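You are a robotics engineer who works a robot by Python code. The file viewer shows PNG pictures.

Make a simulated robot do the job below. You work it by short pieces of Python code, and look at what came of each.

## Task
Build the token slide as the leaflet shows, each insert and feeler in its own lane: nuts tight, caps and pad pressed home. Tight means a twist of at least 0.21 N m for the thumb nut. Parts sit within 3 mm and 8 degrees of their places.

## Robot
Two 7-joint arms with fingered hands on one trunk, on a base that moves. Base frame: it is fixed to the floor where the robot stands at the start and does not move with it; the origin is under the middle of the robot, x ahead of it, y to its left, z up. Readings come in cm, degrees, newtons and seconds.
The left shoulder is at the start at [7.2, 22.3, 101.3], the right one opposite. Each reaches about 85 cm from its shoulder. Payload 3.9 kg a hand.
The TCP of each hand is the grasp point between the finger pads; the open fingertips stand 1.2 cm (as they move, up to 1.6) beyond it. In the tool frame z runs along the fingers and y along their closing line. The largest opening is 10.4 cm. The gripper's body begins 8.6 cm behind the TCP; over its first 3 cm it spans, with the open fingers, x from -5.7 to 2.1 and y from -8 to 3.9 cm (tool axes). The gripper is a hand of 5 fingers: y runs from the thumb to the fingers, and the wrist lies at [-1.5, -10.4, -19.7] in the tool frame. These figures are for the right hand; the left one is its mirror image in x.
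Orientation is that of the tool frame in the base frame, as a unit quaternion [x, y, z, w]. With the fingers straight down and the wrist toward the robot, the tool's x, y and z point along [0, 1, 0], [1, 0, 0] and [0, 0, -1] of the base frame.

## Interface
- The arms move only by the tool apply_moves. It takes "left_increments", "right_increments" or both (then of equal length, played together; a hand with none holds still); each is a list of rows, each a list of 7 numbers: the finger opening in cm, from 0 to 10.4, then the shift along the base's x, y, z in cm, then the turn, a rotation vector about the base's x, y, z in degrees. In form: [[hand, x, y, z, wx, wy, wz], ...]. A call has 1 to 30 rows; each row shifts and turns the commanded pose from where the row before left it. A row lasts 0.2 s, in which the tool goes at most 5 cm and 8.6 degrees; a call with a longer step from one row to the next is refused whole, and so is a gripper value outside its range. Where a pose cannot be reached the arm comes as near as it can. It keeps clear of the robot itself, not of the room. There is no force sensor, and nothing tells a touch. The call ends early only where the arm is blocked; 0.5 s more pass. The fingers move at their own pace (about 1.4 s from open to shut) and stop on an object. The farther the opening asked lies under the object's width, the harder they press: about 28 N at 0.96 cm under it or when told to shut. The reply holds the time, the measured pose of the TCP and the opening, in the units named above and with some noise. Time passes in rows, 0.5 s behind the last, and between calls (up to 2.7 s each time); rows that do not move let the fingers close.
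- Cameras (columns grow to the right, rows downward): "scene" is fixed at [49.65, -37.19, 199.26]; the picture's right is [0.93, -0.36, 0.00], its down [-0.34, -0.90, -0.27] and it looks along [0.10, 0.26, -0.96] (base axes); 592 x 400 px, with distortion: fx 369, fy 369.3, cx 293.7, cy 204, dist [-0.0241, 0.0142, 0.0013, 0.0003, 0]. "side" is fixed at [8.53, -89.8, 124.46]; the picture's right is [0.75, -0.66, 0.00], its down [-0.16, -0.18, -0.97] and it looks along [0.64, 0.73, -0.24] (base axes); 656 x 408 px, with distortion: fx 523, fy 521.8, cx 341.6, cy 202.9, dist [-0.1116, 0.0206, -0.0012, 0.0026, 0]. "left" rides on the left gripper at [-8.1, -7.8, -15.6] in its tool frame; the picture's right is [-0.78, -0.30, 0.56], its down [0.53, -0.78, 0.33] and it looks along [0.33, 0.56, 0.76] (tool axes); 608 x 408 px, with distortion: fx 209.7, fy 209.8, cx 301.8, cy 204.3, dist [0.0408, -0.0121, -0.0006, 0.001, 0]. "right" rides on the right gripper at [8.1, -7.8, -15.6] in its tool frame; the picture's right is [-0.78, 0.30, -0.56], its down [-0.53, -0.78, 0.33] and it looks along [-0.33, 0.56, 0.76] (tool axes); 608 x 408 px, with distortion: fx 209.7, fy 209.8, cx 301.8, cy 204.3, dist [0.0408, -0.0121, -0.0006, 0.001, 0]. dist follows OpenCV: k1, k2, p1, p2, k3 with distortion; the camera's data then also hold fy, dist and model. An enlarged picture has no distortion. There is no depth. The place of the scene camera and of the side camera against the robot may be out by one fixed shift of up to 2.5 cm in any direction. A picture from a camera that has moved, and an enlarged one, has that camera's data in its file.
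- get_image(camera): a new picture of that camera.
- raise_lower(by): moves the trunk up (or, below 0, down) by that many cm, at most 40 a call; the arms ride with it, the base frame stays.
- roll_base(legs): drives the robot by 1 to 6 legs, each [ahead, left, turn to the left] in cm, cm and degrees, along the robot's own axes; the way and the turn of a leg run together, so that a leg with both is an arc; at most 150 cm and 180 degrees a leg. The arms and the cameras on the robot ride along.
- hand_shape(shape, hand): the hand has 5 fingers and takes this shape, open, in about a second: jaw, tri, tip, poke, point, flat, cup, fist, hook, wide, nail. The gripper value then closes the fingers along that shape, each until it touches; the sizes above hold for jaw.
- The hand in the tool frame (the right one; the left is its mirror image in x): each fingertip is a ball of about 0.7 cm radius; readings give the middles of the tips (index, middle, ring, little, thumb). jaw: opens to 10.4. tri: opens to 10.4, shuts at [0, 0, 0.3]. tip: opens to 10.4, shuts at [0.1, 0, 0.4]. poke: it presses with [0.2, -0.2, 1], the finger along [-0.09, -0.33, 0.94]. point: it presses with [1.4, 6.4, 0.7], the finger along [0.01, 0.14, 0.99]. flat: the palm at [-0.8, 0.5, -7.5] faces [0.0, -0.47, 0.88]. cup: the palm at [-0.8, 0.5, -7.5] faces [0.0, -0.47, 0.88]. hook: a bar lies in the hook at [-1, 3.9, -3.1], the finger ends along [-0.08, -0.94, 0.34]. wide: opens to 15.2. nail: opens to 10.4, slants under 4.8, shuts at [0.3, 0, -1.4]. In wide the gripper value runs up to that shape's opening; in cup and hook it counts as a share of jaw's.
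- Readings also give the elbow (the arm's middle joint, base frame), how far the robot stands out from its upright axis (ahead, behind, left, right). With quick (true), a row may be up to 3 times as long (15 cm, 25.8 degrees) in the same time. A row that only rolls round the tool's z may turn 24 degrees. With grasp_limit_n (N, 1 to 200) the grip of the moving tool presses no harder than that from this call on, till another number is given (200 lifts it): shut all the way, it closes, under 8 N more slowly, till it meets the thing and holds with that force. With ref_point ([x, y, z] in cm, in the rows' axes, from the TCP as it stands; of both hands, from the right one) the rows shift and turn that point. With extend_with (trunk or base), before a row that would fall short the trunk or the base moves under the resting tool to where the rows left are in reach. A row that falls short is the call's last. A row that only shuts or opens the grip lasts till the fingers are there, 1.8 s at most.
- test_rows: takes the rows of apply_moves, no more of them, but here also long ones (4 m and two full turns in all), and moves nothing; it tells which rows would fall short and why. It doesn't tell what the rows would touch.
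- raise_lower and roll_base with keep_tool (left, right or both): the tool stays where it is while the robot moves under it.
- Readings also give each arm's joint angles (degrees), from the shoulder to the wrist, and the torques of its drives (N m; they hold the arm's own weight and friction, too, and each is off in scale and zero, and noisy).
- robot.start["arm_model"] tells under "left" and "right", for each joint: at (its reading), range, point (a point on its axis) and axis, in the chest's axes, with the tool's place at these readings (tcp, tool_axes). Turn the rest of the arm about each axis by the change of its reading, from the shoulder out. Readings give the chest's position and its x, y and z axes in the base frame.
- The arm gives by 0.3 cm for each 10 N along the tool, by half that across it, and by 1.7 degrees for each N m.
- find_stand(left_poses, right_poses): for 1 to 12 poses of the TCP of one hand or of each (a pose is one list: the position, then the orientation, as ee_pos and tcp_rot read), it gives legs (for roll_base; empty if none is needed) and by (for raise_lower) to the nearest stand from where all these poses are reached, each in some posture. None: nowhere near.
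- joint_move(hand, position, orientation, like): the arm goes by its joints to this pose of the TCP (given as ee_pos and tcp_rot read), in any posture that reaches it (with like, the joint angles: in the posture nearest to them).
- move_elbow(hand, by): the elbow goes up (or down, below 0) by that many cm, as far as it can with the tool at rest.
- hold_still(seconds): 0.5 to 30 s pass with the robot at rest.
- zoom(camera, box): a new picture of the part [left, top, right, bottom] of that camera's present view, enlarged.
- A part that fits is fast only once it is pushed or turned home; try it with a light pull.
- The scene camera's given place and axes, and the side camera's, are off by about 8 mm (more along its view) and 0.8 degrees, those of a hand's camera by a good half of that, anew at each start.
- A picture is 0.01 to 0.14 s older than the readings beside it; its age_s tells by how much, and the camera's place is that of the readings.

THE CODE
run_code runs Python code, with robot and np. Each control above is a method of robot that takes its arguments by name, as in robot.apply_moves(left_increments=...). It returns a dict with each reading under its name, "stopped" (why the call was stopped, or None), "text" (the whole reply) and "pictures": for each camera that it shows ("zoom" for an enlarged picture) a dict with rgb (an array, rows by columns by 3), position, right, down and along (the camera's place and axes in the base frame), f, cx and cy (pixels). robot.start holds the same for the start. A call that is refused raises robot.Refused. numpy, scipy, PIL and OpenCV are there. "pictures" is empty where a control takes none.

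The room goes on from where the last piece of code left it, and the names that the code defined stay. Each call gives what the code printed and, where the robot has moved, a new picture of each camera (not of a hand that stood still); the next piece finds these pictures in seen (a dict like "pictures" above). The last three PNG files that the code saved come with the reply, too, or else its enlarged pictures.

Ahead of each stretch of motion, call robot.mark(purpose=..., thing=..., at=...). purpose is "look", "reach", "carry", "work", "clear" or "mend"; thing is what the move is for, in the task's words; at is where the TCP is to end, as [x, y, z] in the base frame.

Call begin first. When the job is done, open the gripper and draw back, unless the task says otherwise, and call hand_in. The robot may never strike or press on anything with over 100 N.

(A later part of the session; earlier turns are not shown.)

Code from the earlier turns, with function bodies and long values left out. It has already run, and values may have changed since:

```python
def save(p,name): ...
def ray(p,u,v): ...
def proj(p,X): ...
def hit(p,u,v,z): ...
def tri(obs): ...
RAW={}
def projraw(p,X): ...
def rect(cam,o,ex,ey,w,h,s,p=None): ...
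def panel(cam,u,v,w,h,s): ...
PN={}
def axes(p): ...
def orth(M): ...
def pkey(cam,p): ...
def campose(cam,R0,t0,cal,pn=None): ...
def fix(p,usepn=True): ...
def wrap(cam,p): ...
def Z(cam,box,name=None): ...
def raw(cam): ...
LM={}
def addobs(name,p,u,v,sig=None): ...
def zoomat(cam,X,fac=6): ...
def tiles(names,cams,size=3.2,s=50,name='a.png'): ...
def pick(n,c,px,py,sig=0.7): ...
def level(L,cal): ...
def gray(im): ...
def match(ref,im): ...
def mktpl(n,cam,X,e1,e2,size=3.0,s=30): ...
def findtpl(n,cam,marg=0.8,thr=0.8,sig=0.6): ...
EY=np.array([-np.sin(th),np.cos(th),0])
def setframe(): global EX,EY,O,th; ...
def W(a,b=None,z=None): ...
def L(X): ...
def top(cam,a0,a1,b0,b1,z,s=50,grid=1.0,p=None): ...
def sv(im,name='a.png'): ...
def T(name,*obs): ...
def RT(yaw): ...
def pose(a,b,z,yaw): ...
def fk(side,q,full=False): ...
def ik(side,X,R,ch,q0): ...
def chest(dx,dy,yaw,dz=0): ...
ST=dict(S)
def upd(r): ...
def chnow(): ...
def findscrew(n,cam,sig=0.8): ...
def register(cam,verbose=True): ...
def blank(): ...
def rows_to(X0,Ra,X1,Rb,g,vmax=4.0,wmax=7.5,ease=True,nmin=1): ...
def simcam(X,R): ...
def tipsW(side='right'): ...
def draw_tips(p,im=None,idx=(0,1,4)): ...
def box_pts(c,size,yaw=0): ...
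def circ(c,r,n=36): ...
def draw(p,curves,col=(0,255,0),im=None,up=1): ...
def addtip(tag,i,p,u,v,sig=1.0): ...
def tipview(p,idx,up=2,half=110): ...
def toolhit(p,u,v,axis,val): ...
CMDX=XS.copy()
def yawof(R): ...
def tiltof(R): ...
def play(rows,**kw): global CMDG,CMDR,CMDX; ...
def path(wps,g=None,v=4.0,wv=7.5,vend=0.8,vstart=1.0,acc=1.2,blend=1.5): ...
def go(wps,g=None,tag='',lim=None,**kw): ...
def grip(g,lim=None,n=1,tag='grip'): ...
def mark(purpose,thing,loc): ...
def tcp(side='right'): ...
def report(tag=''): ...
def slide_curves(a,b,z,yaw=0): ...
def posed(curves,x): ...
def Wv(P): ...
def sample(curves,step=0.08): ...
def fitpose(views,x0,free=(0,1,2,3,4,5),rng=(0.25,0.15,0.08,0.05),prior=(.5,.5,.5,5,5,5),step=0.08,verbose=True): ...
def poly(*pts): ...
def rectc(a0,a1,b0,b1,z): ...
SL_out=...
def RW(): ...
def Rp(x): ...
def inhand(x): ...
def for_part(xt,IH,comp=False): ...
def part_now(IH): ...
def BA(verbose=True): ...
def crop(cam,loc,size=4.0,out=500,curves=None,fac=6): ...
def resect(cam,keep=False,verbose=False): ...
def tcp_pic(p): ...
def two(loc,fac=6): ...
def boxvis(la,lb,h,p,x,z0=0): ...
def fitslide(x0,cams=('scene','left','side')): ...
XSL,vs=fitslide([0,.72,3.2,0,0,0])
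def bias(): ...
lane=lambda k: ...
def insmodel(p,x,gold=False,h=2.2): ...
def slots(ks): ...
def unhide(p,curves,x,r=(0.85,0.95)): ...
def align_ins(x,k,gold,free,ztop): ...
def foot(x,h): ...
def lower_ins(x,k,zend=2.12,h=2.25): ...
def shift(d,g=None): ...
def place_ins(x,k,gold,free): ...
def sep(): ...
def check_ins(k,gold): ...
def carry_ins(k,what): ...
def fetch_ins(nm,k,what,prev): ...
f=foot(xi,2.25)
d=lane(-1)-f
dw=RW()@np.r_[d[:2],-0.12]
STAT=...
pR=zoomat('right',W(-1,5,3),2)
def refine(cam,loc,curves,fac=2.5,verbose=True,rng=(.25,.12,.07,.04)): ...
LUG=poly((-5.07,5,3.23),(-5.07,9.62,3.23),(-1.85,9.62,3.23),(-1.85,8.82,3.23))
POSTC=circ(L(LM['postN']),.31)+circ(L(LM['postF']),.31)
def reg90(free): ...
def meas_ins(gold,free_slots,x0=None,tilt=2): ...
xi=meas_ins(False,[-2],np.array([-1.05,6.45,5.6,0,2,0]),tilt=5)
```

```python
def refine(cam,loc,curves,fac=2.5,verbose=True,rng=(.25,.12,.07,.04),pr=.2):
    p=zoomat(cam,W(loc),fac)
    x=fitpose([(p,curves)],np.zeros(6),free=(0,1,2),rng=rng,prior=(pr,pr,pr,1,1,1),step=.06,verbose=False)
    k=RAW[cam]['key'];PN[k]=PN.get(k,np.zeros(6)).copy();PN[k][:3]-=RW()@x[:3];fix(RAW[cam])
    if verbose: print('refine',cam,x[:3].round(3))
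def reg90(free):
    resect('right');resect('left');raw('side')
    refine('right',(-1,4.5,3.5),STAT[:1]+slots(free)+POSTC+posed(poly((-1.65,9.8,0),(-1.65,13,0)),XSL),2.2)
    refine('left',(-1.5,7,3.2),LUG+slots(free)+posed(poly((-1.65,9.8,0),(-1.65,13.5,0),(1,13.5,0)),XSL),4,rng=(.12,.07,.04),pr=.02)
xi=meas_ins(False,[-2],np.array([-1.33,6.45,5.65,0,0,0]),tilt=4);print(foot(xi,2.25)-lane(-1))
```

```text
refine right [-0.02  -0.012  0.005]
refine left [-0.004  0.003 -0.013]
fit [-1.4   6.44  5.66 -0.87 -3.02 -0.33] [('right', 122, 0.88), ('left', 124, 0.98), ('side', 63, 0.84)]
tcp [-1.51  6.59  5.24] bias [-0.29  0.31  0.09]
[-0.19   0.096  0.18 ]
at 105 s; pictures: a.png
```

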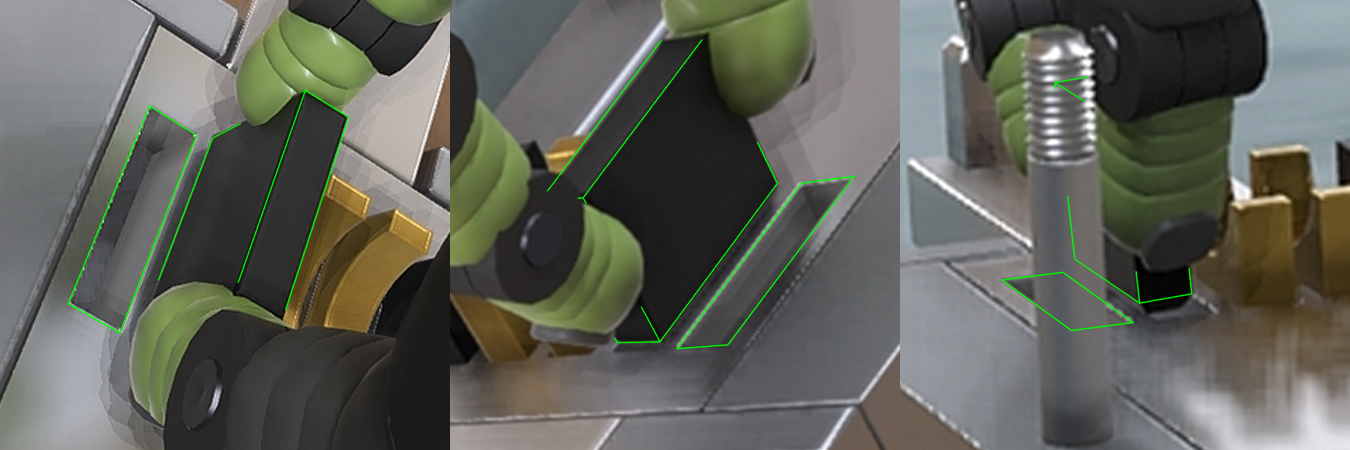

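```python
IH=inhand(xi);tg=lane(-1)
go([for_part((tg[0],tg[1],5.74,0,0,0),IH,comp=True)],v=.6,vstart=.6,vend=.6)
xi=meas_ins(False,[-2],np.array([tg[0],tg[1],5.74,0,0,0]));print(foot(xi,2.25)-lane(-1))
```

```text
t 105.8 tcp [-1.22  6.33  5.2 ] err [-0.29  0.17 -0.04] yaw 91.4 tilt [ 2.9 -0.9] grip 1.86 q [86, 18, -87, 82, 96, -54, -15]
refine right [-0.041  0.015 -0.003]
refine left [-0.006  0.008 -0.016]
fit [-0.91  6.17  5.6   0.49  6.88  1.18] [('right', 153, 0.96), ('left', 162, 0.97), ('side', 78, 0.51)]
tcp [-1.1   6.33  5.27] bias [-0.16  0.18  0.03]
[-0.087 -0.123  0.136]
at 106 s; pictures: scene, right, side, a.png
```

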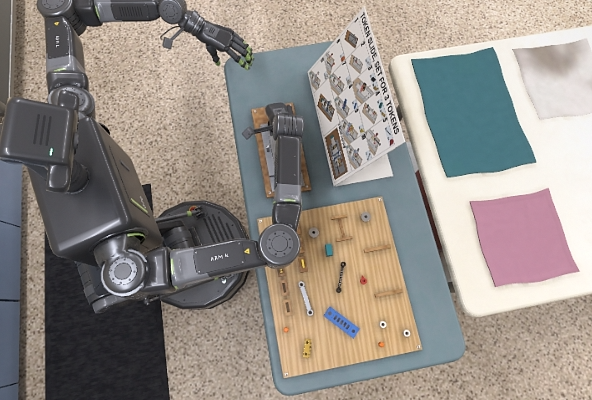

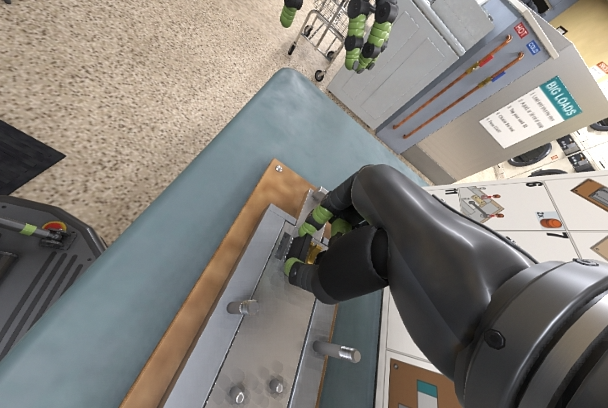

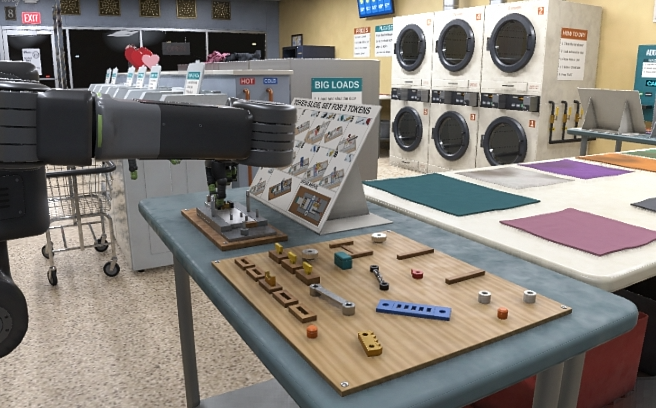

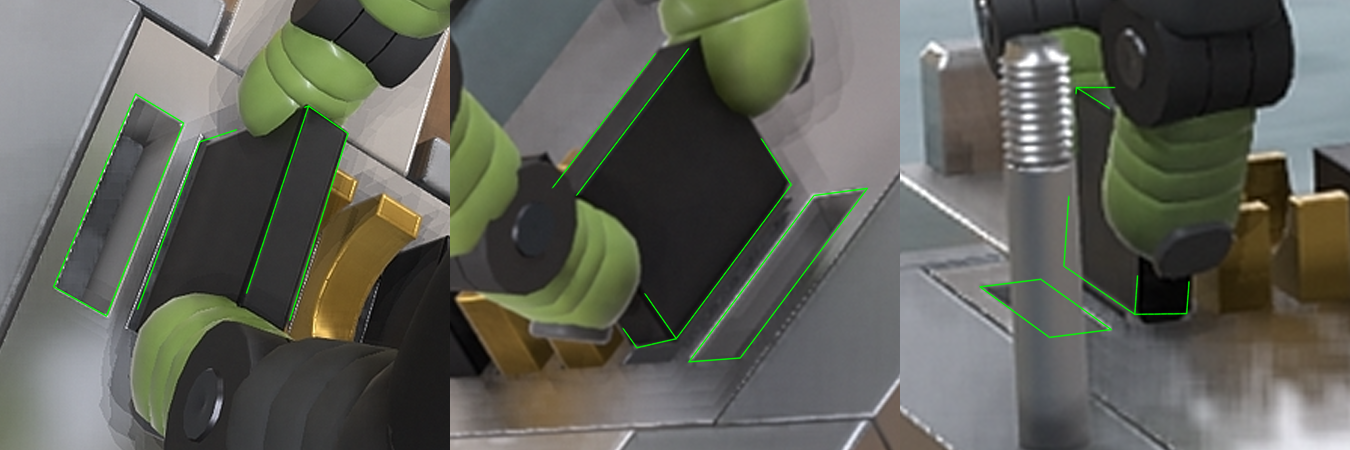

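```python
d=RW()@np.array([0.04,0.1,0])
play([[0]+[float(v) for v in np.r_[d,-EY*1.0]],[0,0,0,-.15,0,0,0],[0,0,0,-.2,0,0,0],[0,0,0,-.2,0,0,0]]);report()
reg90([-2]);print(bias(),ST['right_fingertips'][0],ST['right_fingertips'][4])
sv(np.hstack([crop(c,(tg[0],tg[1],3.8),5.5,450,fac=5 if c=='right' else 6) for c in ('right','left','side')]),'b.png')
```

```text
t 106.9 tcp [-0.95  6.54  4.77] err [-0.06  0.29  0.08] yaw 91.6 tilt [ 2.  -0.6] grip 1.86 q [86, 17, -87, 82, 95, -54, -15]
refine right [-0.009 -0.007  0.011]
refine left [-0.005  0.008 -0.014]
[-0.123  0.255  0.104] [-0.04, 1.6, 0.39] [0.02, -2.01, 0.39]
at 107 s; pictures: scene, right, side, b.png
```

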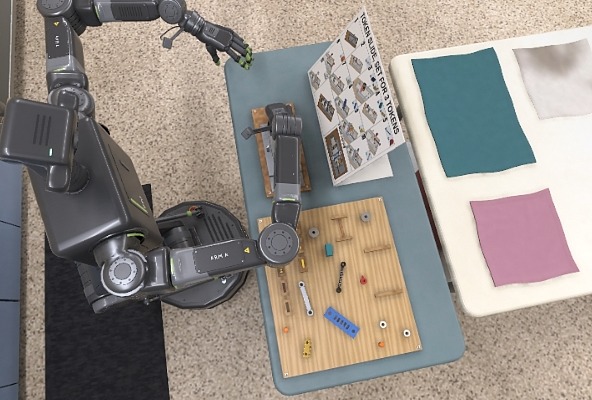

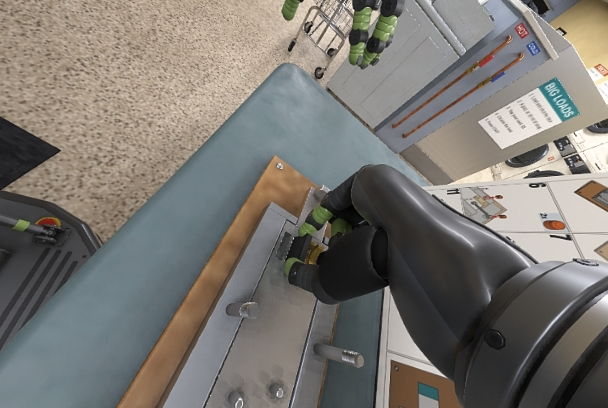

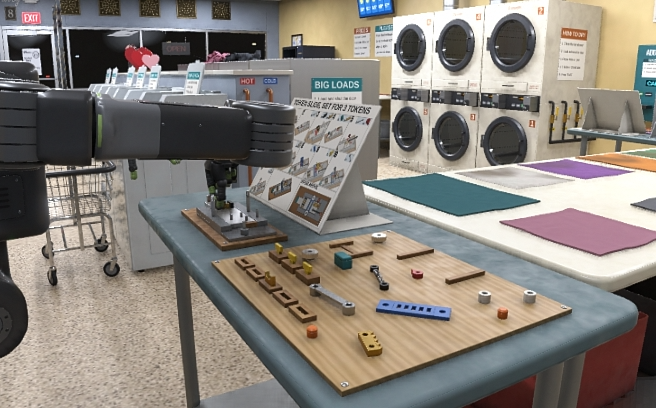

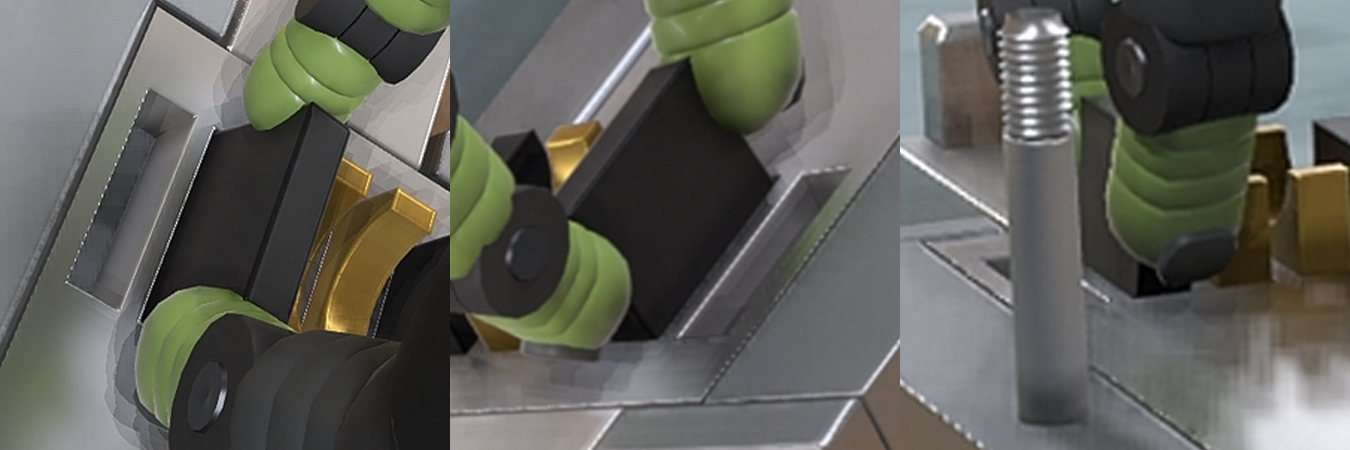

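```python
d=RW()@np.array([-0.06,0,-0.32]);play([[0]+[float(v) for v in np.r_[d,-EY*1.0]]])
BP=np.array([-0.06,0.22,0.14]);BA_=np.array([-0.14,0.22,0.2])
fetch_ins('g3',-2,'token insert','blank insert')
xi=meas_ins(True,[]);print(foot(xi,2.25)-lane(-2))
```

```text
at part t 114.0 tcp [ -6.57 -36.08   3.14] err [-0.13  0.3   0.06] yaw 90.1 tilt [-0.2  0. ] grip 3.72 q [77, 90, -85, 118, 116, -58, -58]
grip 2.1700000000000004 [0.12, 1.71, 0.37] [0.04, -1.86, 0.32]
hover t 120.3 tcp [-2.1   6.22  5.8 ] err [-0.1   0.11 -0.05] yaw 90.1 tilt [-0.2  0.2] grip 2.39 q [89, 18, -89, 87, 92, -53, -8]
refine right [-0.048 -0.02   0.015]
refine left [-0.007  0.006 -0.017]
fit [-1.88  6.17  5.83 -0.82 -0.43  0.79] [('right', 21, 0.9), ('left', 58, 0.95), ('side', 59, 0.58)]
tcp [-2.09  6.23  5.89] bias [-0.09  0.11  0.04]
[ 0.281 -0.165  0.347]
at 120 s; pictures: scene, right, side, a.png
```

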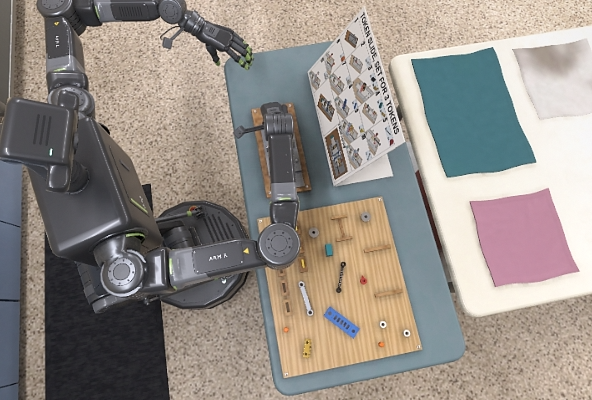

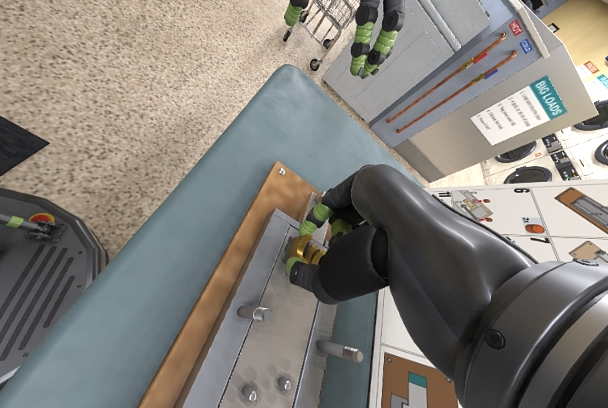

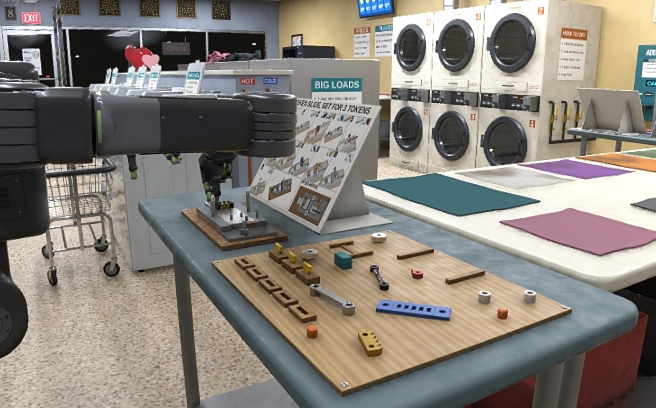

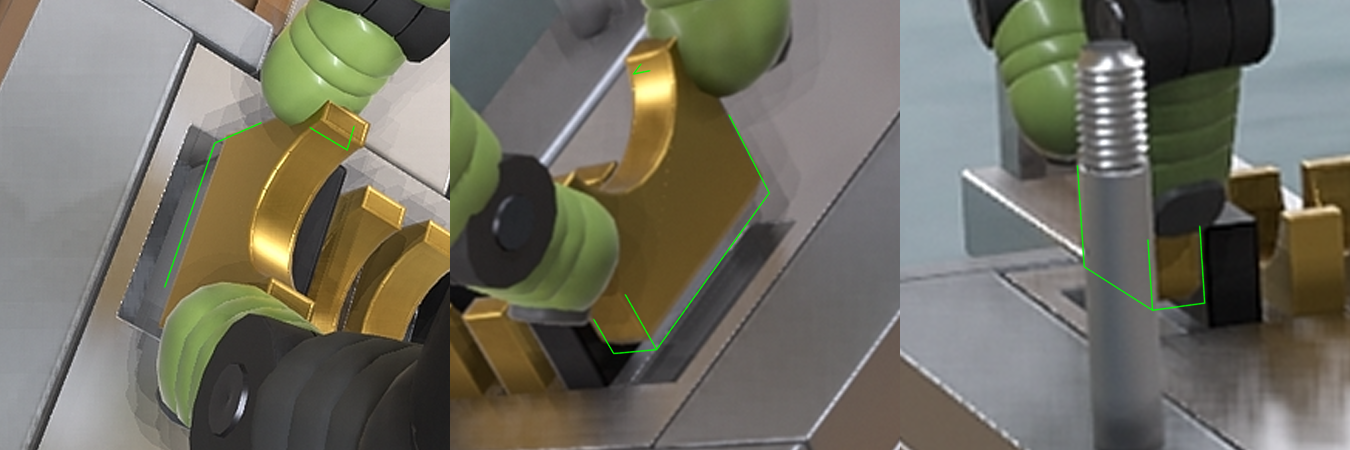

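```python
xi=meas_ins(True,[],np.r_[xi[:3]+[0,0.03,0.14],0,0,0]);print(foot(xi,2.25)-lane(-2))
d=lane(-2)-foot(xi,2.25);shift([d[0],d[1],d[2]+0.3]);raw('right')
xi=meas_ins(True,[],np.r_[xi[:3]+d+[0,0,.3],0,0,0]);print(foot(xi,2.25)-lane(-2))
```

```text
refine right [-0.042 -0.016  0.012]
refine left [-0.008  0.001 -0.016]
fit [-1.85  6.18  6.02  0.14 -0.15  1.12] [('right', 45, 0.89), ('left', 54, 0.96), ('side', 43, 0.72)]
tcp [-2.09  6.24  5.89] bias [-0.09  0.12  0.04]
[ 0.299 -0.119  0.533]
refine right [-0.124 -0.253  0.173]
refine left [-0.007  0.005 -0.017]
fit [-2.13  6.36  5.82 -0.34  0.47  0.32] [('right', 18, 0.33), ('left', 92, 0.93), ('side', 51, 0.96)]
tcp [-2.37  6.35  5.82] bias [-0.06  0.12  0.2 ]
[0.    0.042 0.34 ]
at 121 s; pictures: scene, right, side, a.png
```

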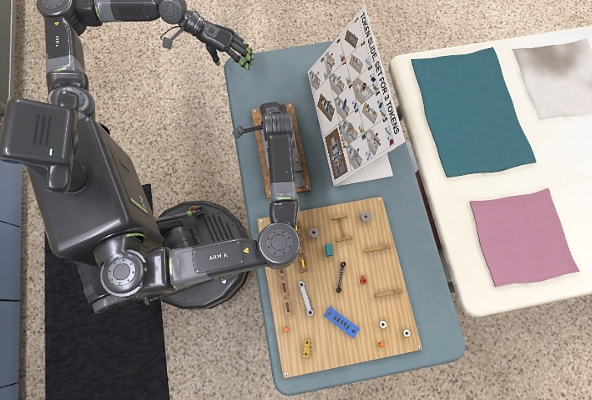

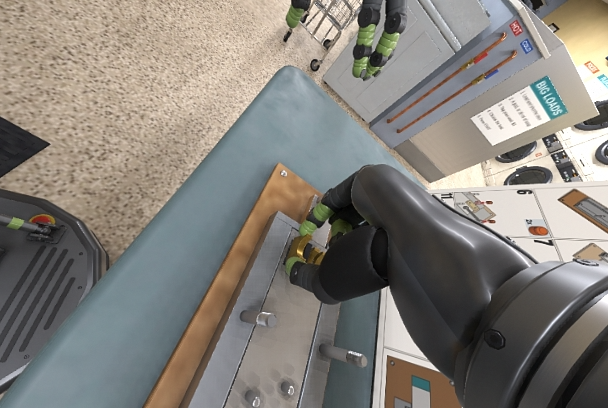

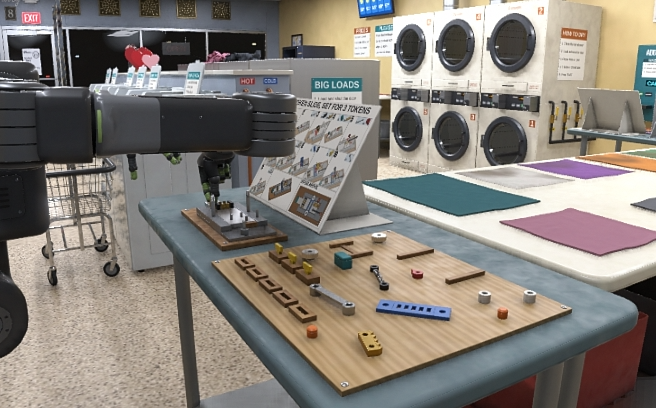

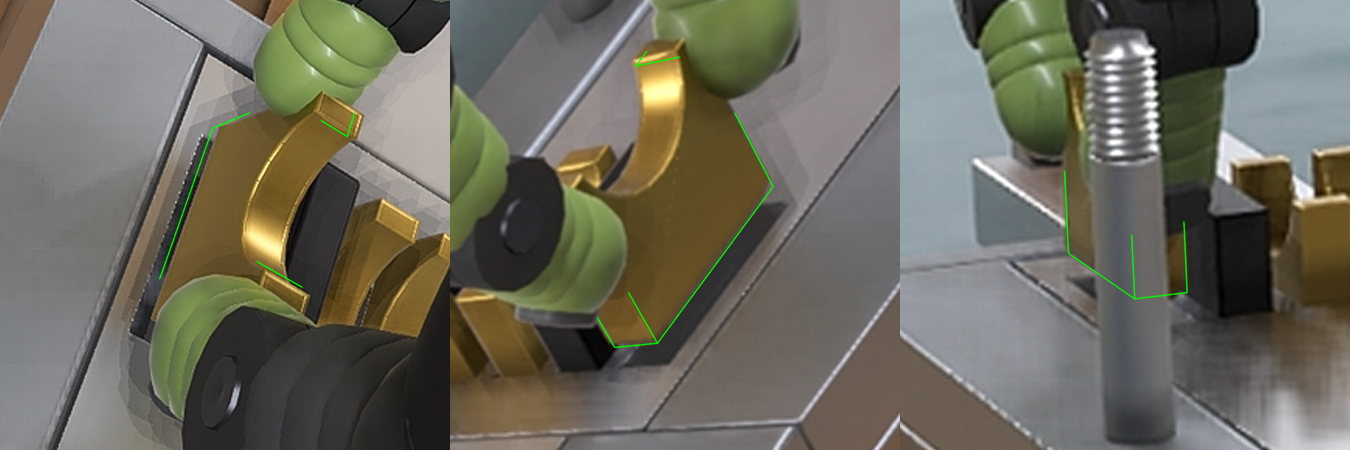

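```python
play([[0,0,0,-.25,0,0,0],[0,0,0,-.2,0,0,0],[0,0,0,-.25,0,0,0],[0,0,0,-.3,0,0,0],[0,0,0,-.3,0,0,0]]);report()
reg90([]);print(bias(),ST['right_fingertips'][0],ST['right_fingertips'][4]);tg=lane(-2)
sv(np.hstack([crop(c,(tg[0],tg[1],3.8),5.5,400,fac=5 if c=='right' else 6) for c in ('right','left','side')]),'b.png')
```

```text
t 122.0 tcp [-2.34  6.44  4.45] err [-0.03  0.21  0.13] yaw 89.9 tilt [-0.1  0. ] grip 2.39 q [88, 18, -90, 87, 90, -52, -8]
refine right [-0.027  0.019 -0.019]
refine left [-0.005 -0.001 -0.017]
[-0.103  0.243  0.132] [0.09, 1.61, 0.29] [0.04, -1.86, 0.32]
at 122 s; pictures: scene, right, side, b.png
```

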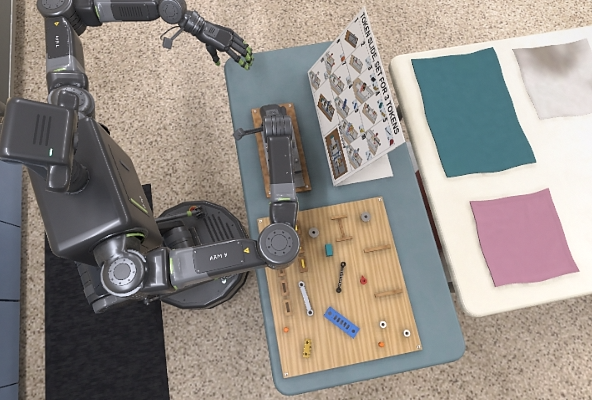

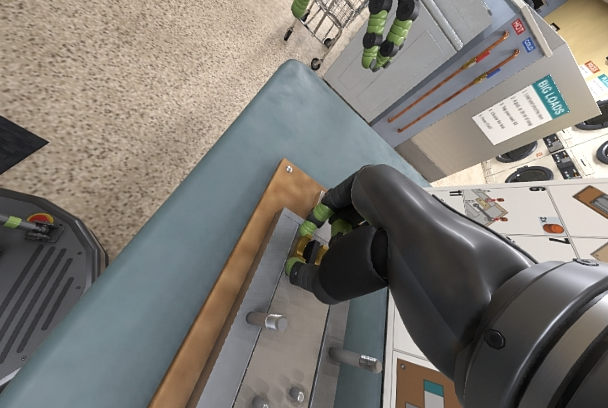

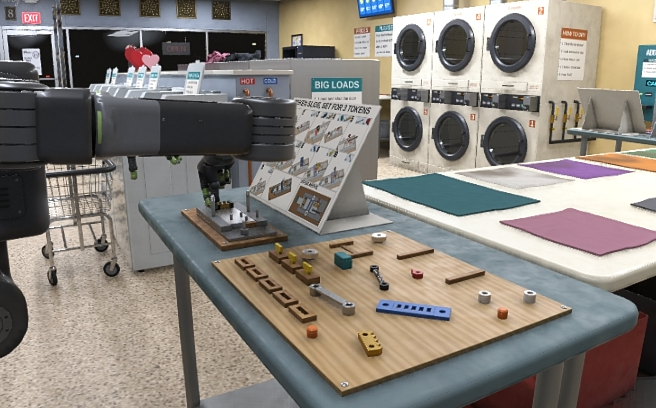

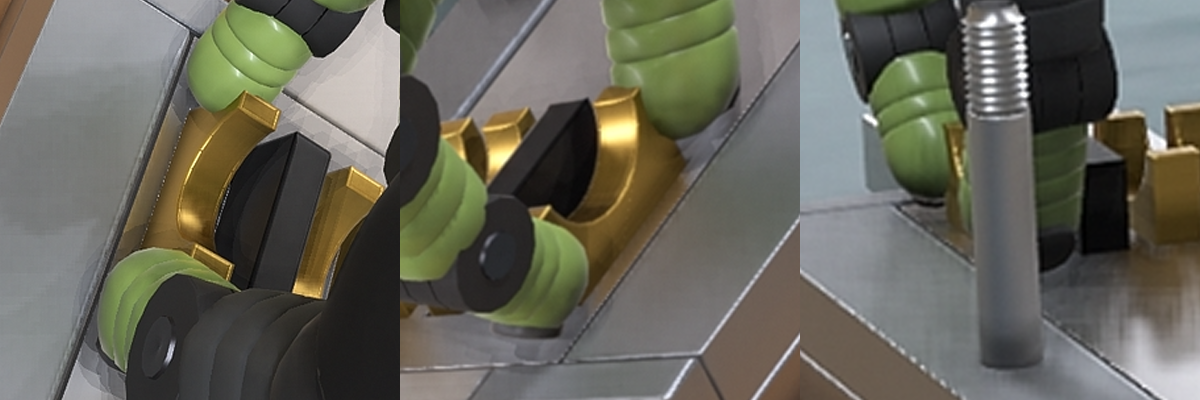

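```python
raw('scene');raw('side')
for n in ['nut1','nut2','sp1','sp2','cap1','cap2','pawl','eye1','eye2','bar1','bar2','bl1','bl2','rk1','rk2','pinP','pinS','postN','postF']: print(n,L(LM[n]).round(2))
sv(np.vstack([np.hstack([top(c,6,11,-36,-30.5,z,80) for z in (2.6,2.8,3.0)]) for c in ('scene','side')]),'a.png')
sv(np.vstack([np.hstack([top(c,-5.5,-0.5,-62,-56,z,80) for z in (1.6,1.75,1.9)]) for c in ('scene','side')]),'b.png')
sv(np.hstack([crop('side',(8.3,-33.3,1.8),5,500),crop('side',(-3,-59,1.3),5,500),crop('left',(0,13.8,4),5,500)]),'c.png')
```

```text
nut1 [  4.92 -27.69   2.38]
nut2 [ 21.21 -25.87   2.38]
sp1 [ 18.66 -56.67   2.24]
sp2 [ 24.55 -60.15   2.24]
cap1 [ -8.04 -53.01   2.15]
cap2 [ 17.01 -61.72   2.17]
pawl [ 16.24 -44.11   1.77]
eye1 [ 11.56 -38.35   1.75]
eye2 [  8.67 -45.27   1.75]
bar1 [ -1.51 -41.8    2.25]
bar2 [ -0.57 -49.78   2.25]
bl1 [  4.84 -51.04   1.46]
bl2 [ 10.28 -56.9    1.47]
rk1 [ -2.5  -57.39   2.03]
rk2 [ -3.35 -60.25   1.87]
pinP [ 4.04 -5.18  4.97]
pinS [ -1.35 -11.68   4.93]
postN [-3.99  0.01  8.09]
postF [ 3.99 -0.01  8.09]
at 122 s; pictures: a.png, b.png, c.png
```

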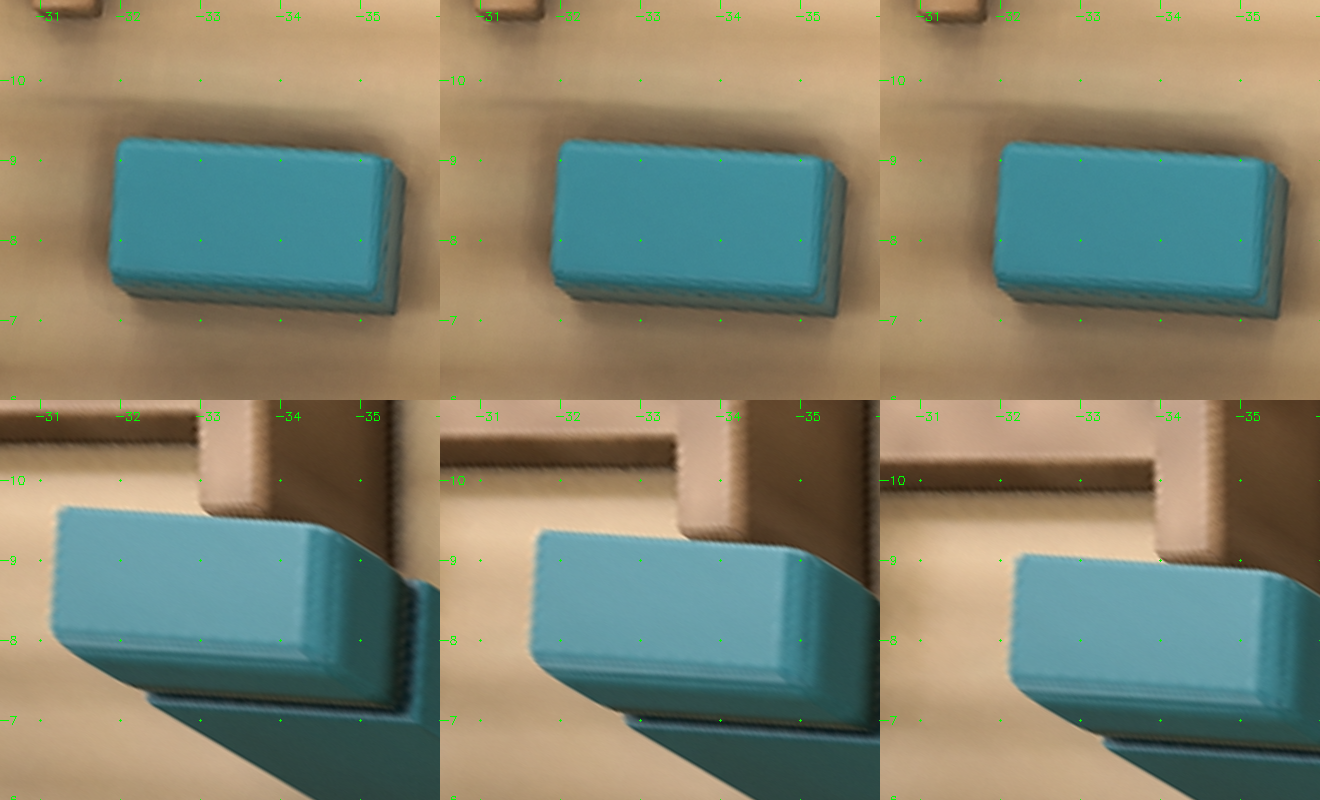

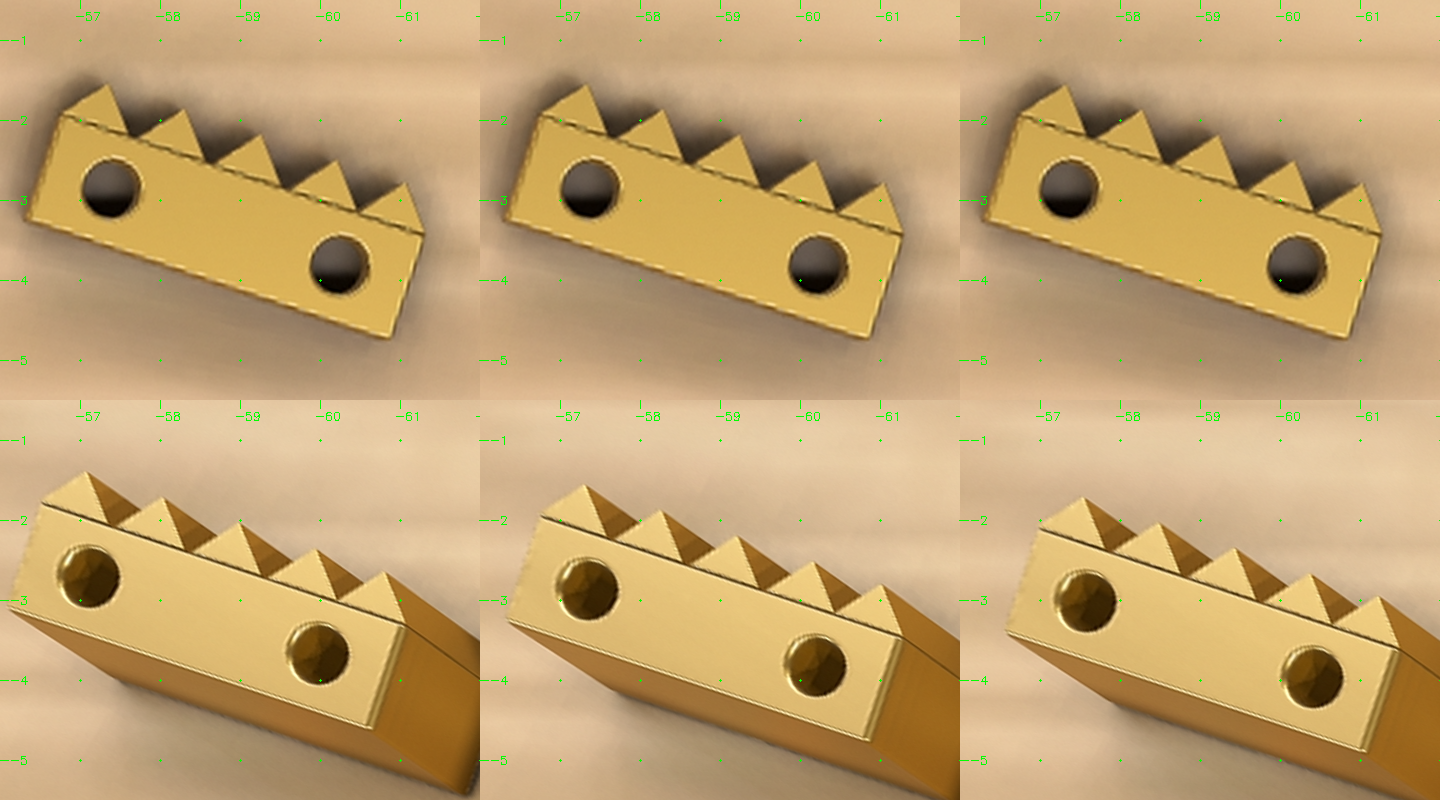

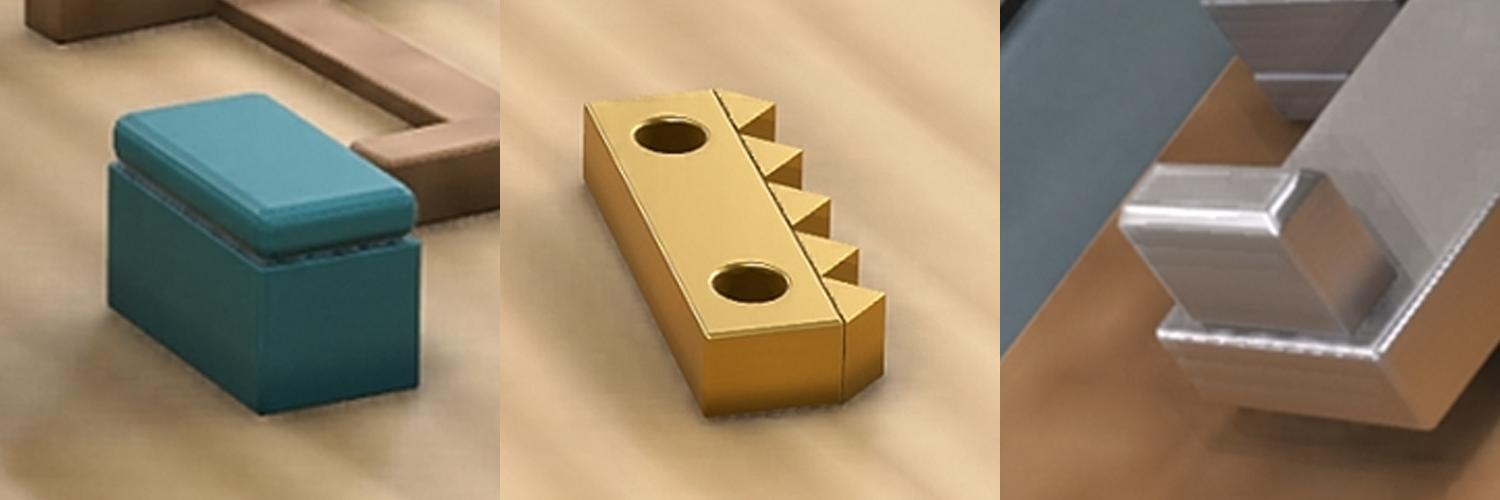

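```python
c=L(CMDX);mark('clear','token insert',c+[0,0,3])
play([[3.6,0,0,0.08,0,0,0],[3.6,0,0,0,0,0,0],[3.6,0,0,0,0,0,0]])
PAD=np.array([8.25,-33.6,2.92,0,0,-3.5])
g=np.r_[PAD[:2],2.37]-[-.1,.15,.12]
mark('reach','pad',g)
go([(np.r_[c[:2],10.8],90,3.6),((-1,-5,11.2),75,3.0),(np.r_[g[:2],8.0],-3.5,3.0),(g+[0,0,2.6],-3.5,3.0)],blend=2.5,vend=.8,tag='over pad')
resect('right',verbose=True);resect('left');raw('scene');raw('side');report()
for k,gd in ((-1,0),(-2,1)): check_ins(k,gd)
XSL,_=fitslide(XSL,cams=('scene','left'))
def tabmodel(p):
    cs=boxvis(2.4,.8,1.3,p,(0,13.7,4.55))[1:];c=L(p['position'])-[0,13.7,4];sa,sb=np.sign(c[:2])
    return [x+[0,0,1.3] for x in cs]+poly((sa*1.2,-.4,0),(sa*1.2,.4,0))+poly((-1.2,sb*.4,0),(1.2,sb*.4,0))
vs=[(p,tabmodel(p)) for p in [zoomat(c,W(0,13.7,4)) for c in ('scene','left','side')]]
XT=fitpose(vs,[XSL[0],XSL[1]+12.95,3.23,0,0,0],free=(0,1),step=.04,rng=(.15,.08,.04))
sv(np.hstack([crop(p['cam'],(0,13.7,4),5,450,posed(m,XT)) for p,m in vs]),'a.png')
sv(np.hstack([crop(c,PAD[:3],7,500,posed(boxvis(3.4,1.8,2.07,RAW[c],np.r_[PAD[:5],86.5]),np.r_[PAD[:5],86.5]),fac=4 if c=='right' else 6) for c in ('right','side')]),'b.png')
```

```text
over pad t 128.5 tcp [  8.4  -33.48   4.85] err [ 0.05  0.27 -0.  ] yaw -3.2 tilt [ 0.2 -0.2] grip 2.82 q [94, 70, -97, 117, 53, -71, 73]
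resect right 1 ['B2'] pn [-0.05 -0.09 -0.07] [-0.02  0.04 -0.03] rms 0.12
 t 128.5 tcp [  8.36 -33.58   4.78] err [ 0.01  0.17 -0.07] yaw -3.3 tilt [ 0.2 -0.2] grip 2.82 q [94, 70, -97, 117, 53, -71, 73]
fit [-1.09  6.35  4.49  0.    0.    0.  ] [('scene', 149, 0.75), ('left', 141, 0.82)]
fit [-2.2   6.34  4.47  0.    0.    0.  ] [('scene', 107, 0.72), ('left', 83, 0.96)]
fit [-0.02  0.84  3.24  0.    0.   -0.07] [('scene', 472, 0.66), ('left', 197, 0.73)]
fit [-0.05 13.78  3.23  0.    0.    0.  ] [('scene', 103, 0.84), ('left', 42, 0.67), ('side', 102, 0.8)]
at 129 s; pictures: scene, right, side, a.png, b.png
```

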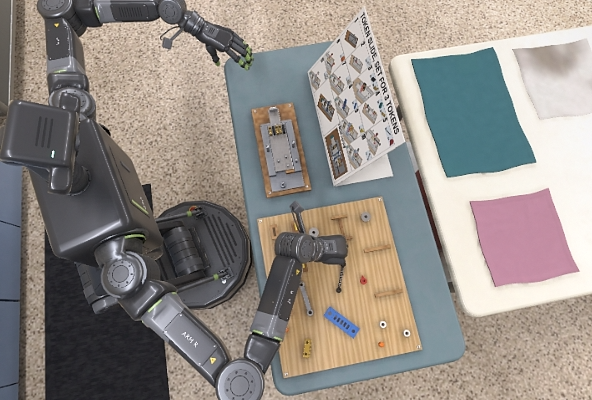

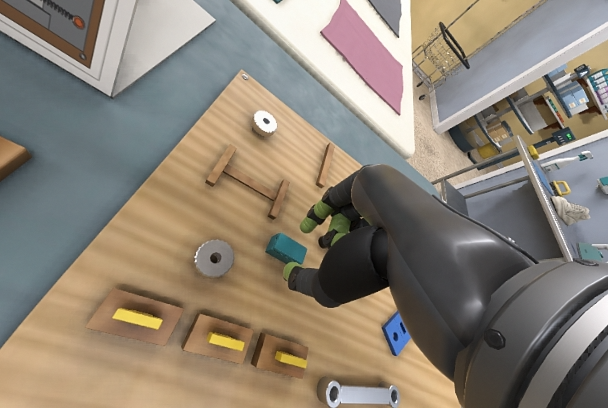

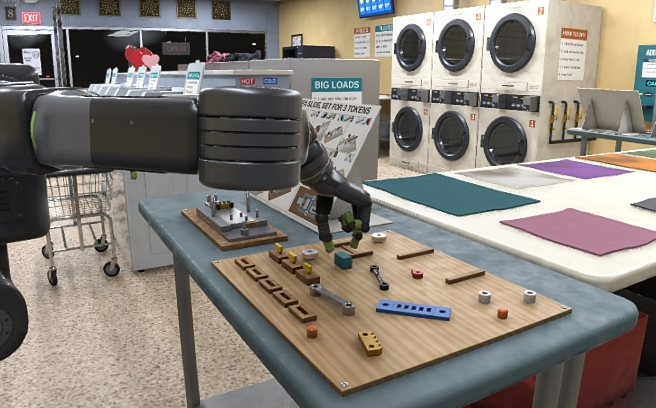

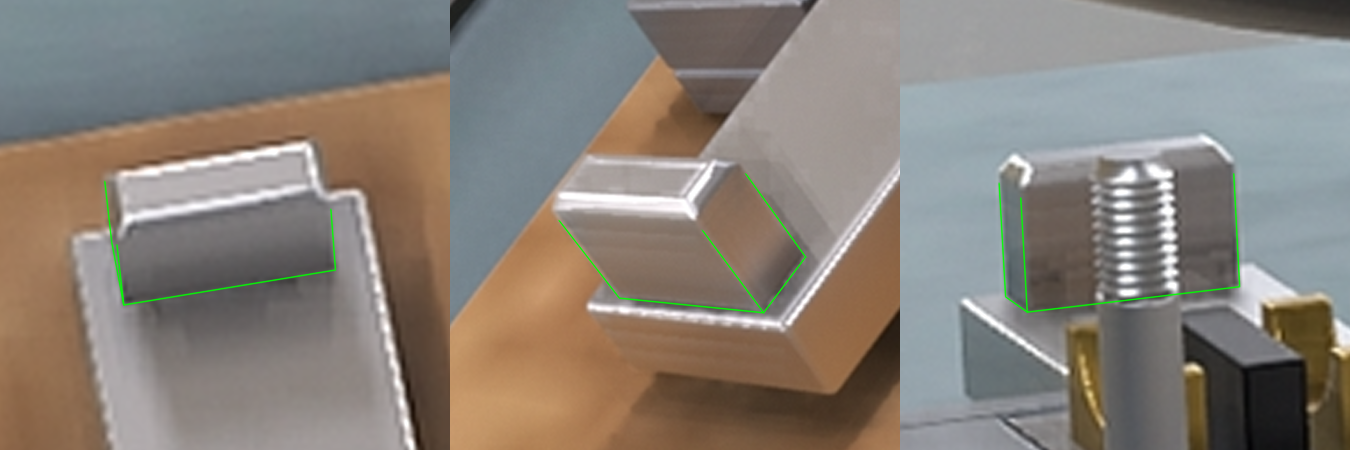

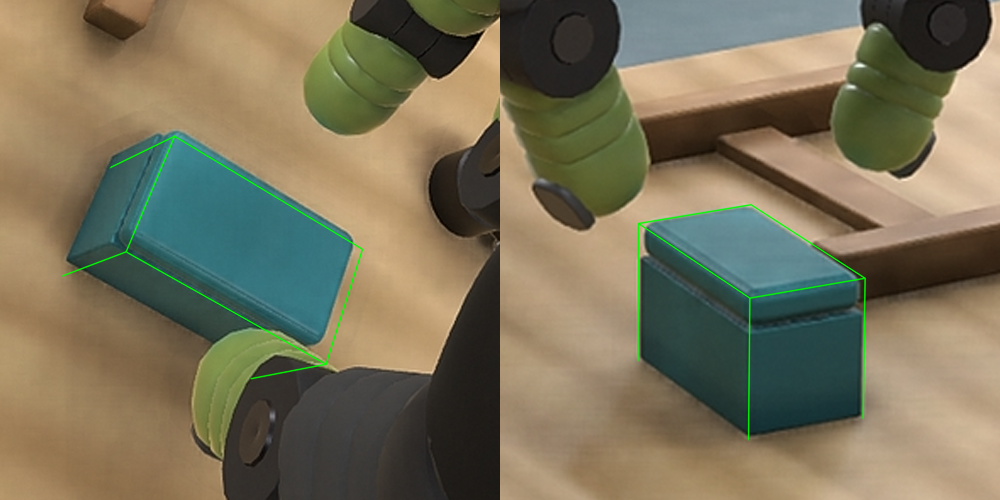

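```python
go([(g+[0,0,.08],-3.5,3.0)],v=1.2,vend=.45,tag='down')
play([[0,0,0,0,0,0,0]],grasp_limit_n=20);print('grip',sep(),ST['right_fingertips'][0],ST['right_fingertips'][4])
assert 1.1<sep()<1.9
h=np.array([XT[0],XT[1]+.05,4.73+1.5+.45])-[-.14,.22,.12]
mark('carry','pad',h-[0,0,1.9])
go([(g+[0,0,3.5],-3.5),((7,-24,10.8),15),((0,-1,11.5),75),(np.r_[h[:2],11],90),(h,90)],blend=2.5,vend=.6,vstart=.6,tag='hover')
def regpad():
    resect('right');resect('left');raw('side')
    refine('right',(-1,8,3.5),STAT[:1]+POSTC+posed(poly((-1.65,9.8,0),(-1.65,13,0)),XSL)+poly((-7.0,5,1.23),(-7.0,16,1.23)),2.0)
    refine('left',(-1.5,10,3.2),LUG+posed(poly((-1.65,9.8,0),(-1.65,13.5,0),(1.65,13.5,0)),XSL),4,rng=(.12,.07,.04),pr=.02)
def padmodel(p,x):
    c=L(p['position'])-np.array(x[:3]);sa,sb=np.sign(c[:2]);A,B=1.69,.89
    cs=poly((sa*A,-B,0),(sa*A,B,0))+poly((-A,sb*B,0),(A,sb*B,0))
    for a,b in ((sa,sb),(sa,-sb),(-sa,sb)): cs+=poly((a*A,b*B,0),(a*A,b*B,1.45))
    cs+=poly((-sa*(A-.05),-B+.2,2.0),(-sa*(A-.05),B-.2,2.0))+poly((-A+.2,-sb*(B-.05),2.0),(A-.2,-sb*(B-.05),2.0))
    return cs
def meas(model,x0,cams=('right','left','side'),size=6,tilt=2,off=(0,0,1),extra=[],rng=(.25,.12,.07,.04),free=(0,1,2,3,4,5),name='a.png',hide=(.85,.95)):
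    vs=[]
    for c in cams:
        p=zoomat(c,W(np.array(x0[:3])+off),min(6,6*4.8/size) if c=='right' else min(6,6*9/size));vs.append((p,unhide(p,model(p,x0),x0,hide)))
    x=fitpose(vs,x0,rng=rng,step=.04,prior=(.3,.3,.3,tilt,tilt,3),free=free)
    sv(np.hstack([crop(p['cam'],np.array(x0[:3])+off,size,480,posed(unhide(p,model(p,x),x,hide),x)+extra,fac=min(6,6*4.2/size) if p['cam']=='right' else min(6,6*8/size)) for p,_ in vs]),name)
    print('tcp',L(tcp()[0]).round(2),'bias',bias().round(2));return x
regpad();t=L(tcp()[0])
xp=meas(padmodel,np.r_[t+[0,-.05,-1.5],0,0,0],off=(0,0,.5))
```

```text
down t 129.4 tcp [  8.26 -33.75   2.38] err [-0.09  0.    0.05] yaw -3.2 tilt [ 0.3 -0.2] grip 2.82 q [90, 70, -98, 116, 49, -68, 75]
grip 1.31 [0.3, 1.02, 0.47] [-0.16, -1.69, 0.28]
hover t 135.6 tcp [ 0.19 13.88  6.5 ] err [ 0.1   0.28 -0.06] yaw 90.0 tilt [-0.3 -0.1] grip 0.85 q [89, 3, -86, 66, 95, -55, -16]
refine right [-0.019  0.008 -0.065]
refine left [-0.005  0.01  -0.01 ]
fit [ 0.1  13.79  5.17  3.28  1.18 -3.86] [('right', 44, 1.0), ('left', 89, 0.99), ('side', 123, 0.93)]
tcp [ 0.14 14.03  6.62] bias [0.05 0.43 0.06]
at 136 s; pictures: scene, right, side, a.png
```

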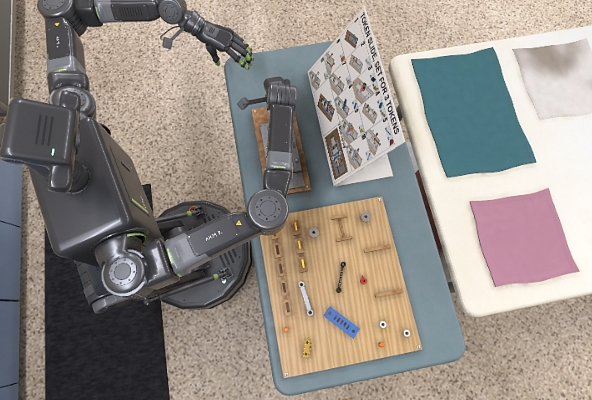

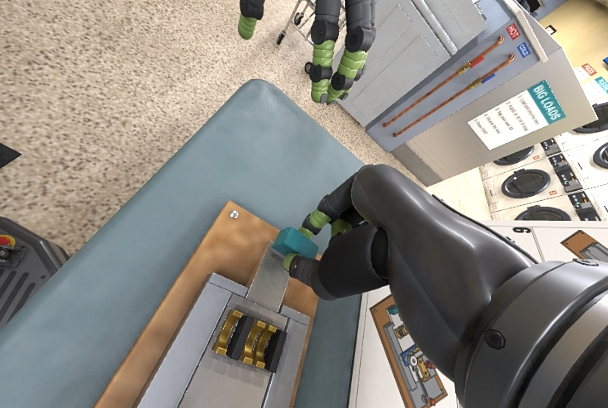

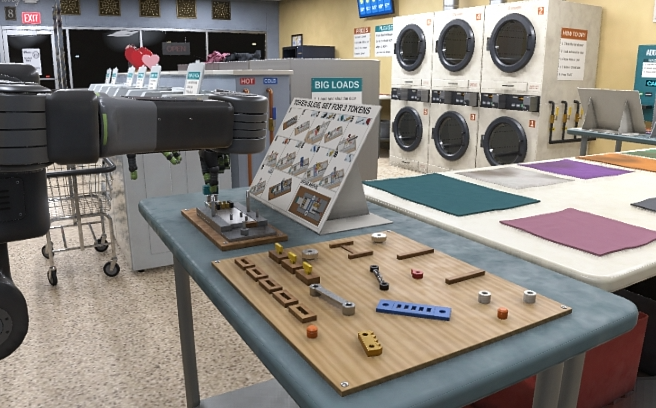

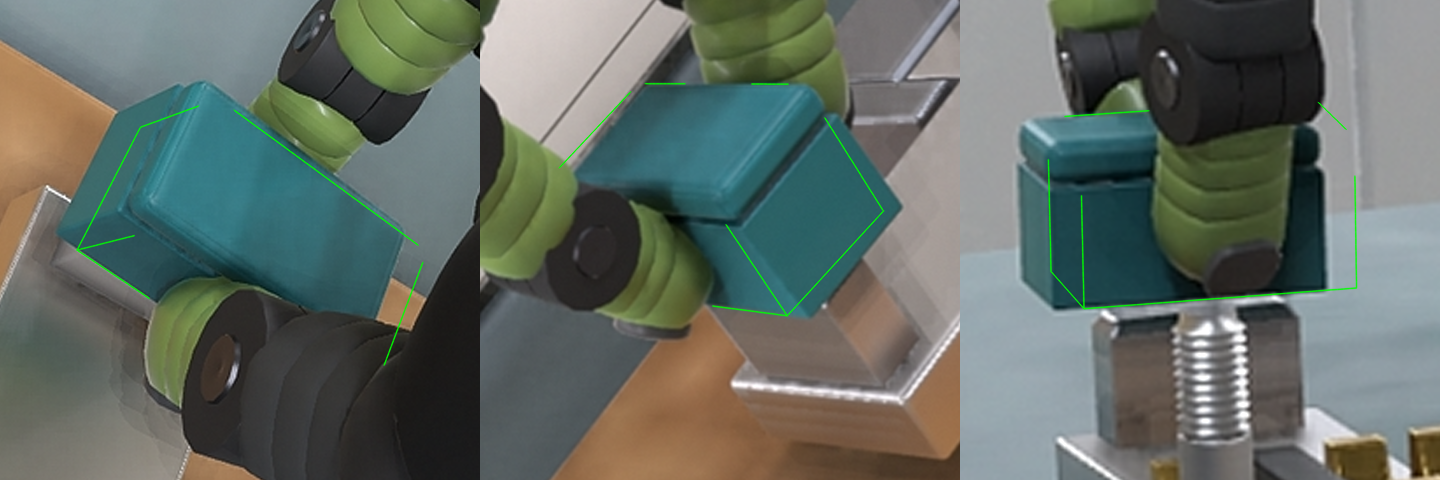

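```python
xp=meas(padmodel,xp+[-.37,0,0,-1,-1,0],off=(0,0,.5),tilt=4);print(xp[:3]-XT[:3])
```

```text
fit [-0.28 13.8   5.17  2.76  1.16 -4.39] [('right', 113, 0.94), ('left', 112, 0.95), ('side', 209, 0.99)]
tcp [ 0.14 14.03  6.62] bias [0.05 0.43 0.06]
[-0.232  0.027  1.94 ]
at 136 s; pictures: a.png
```

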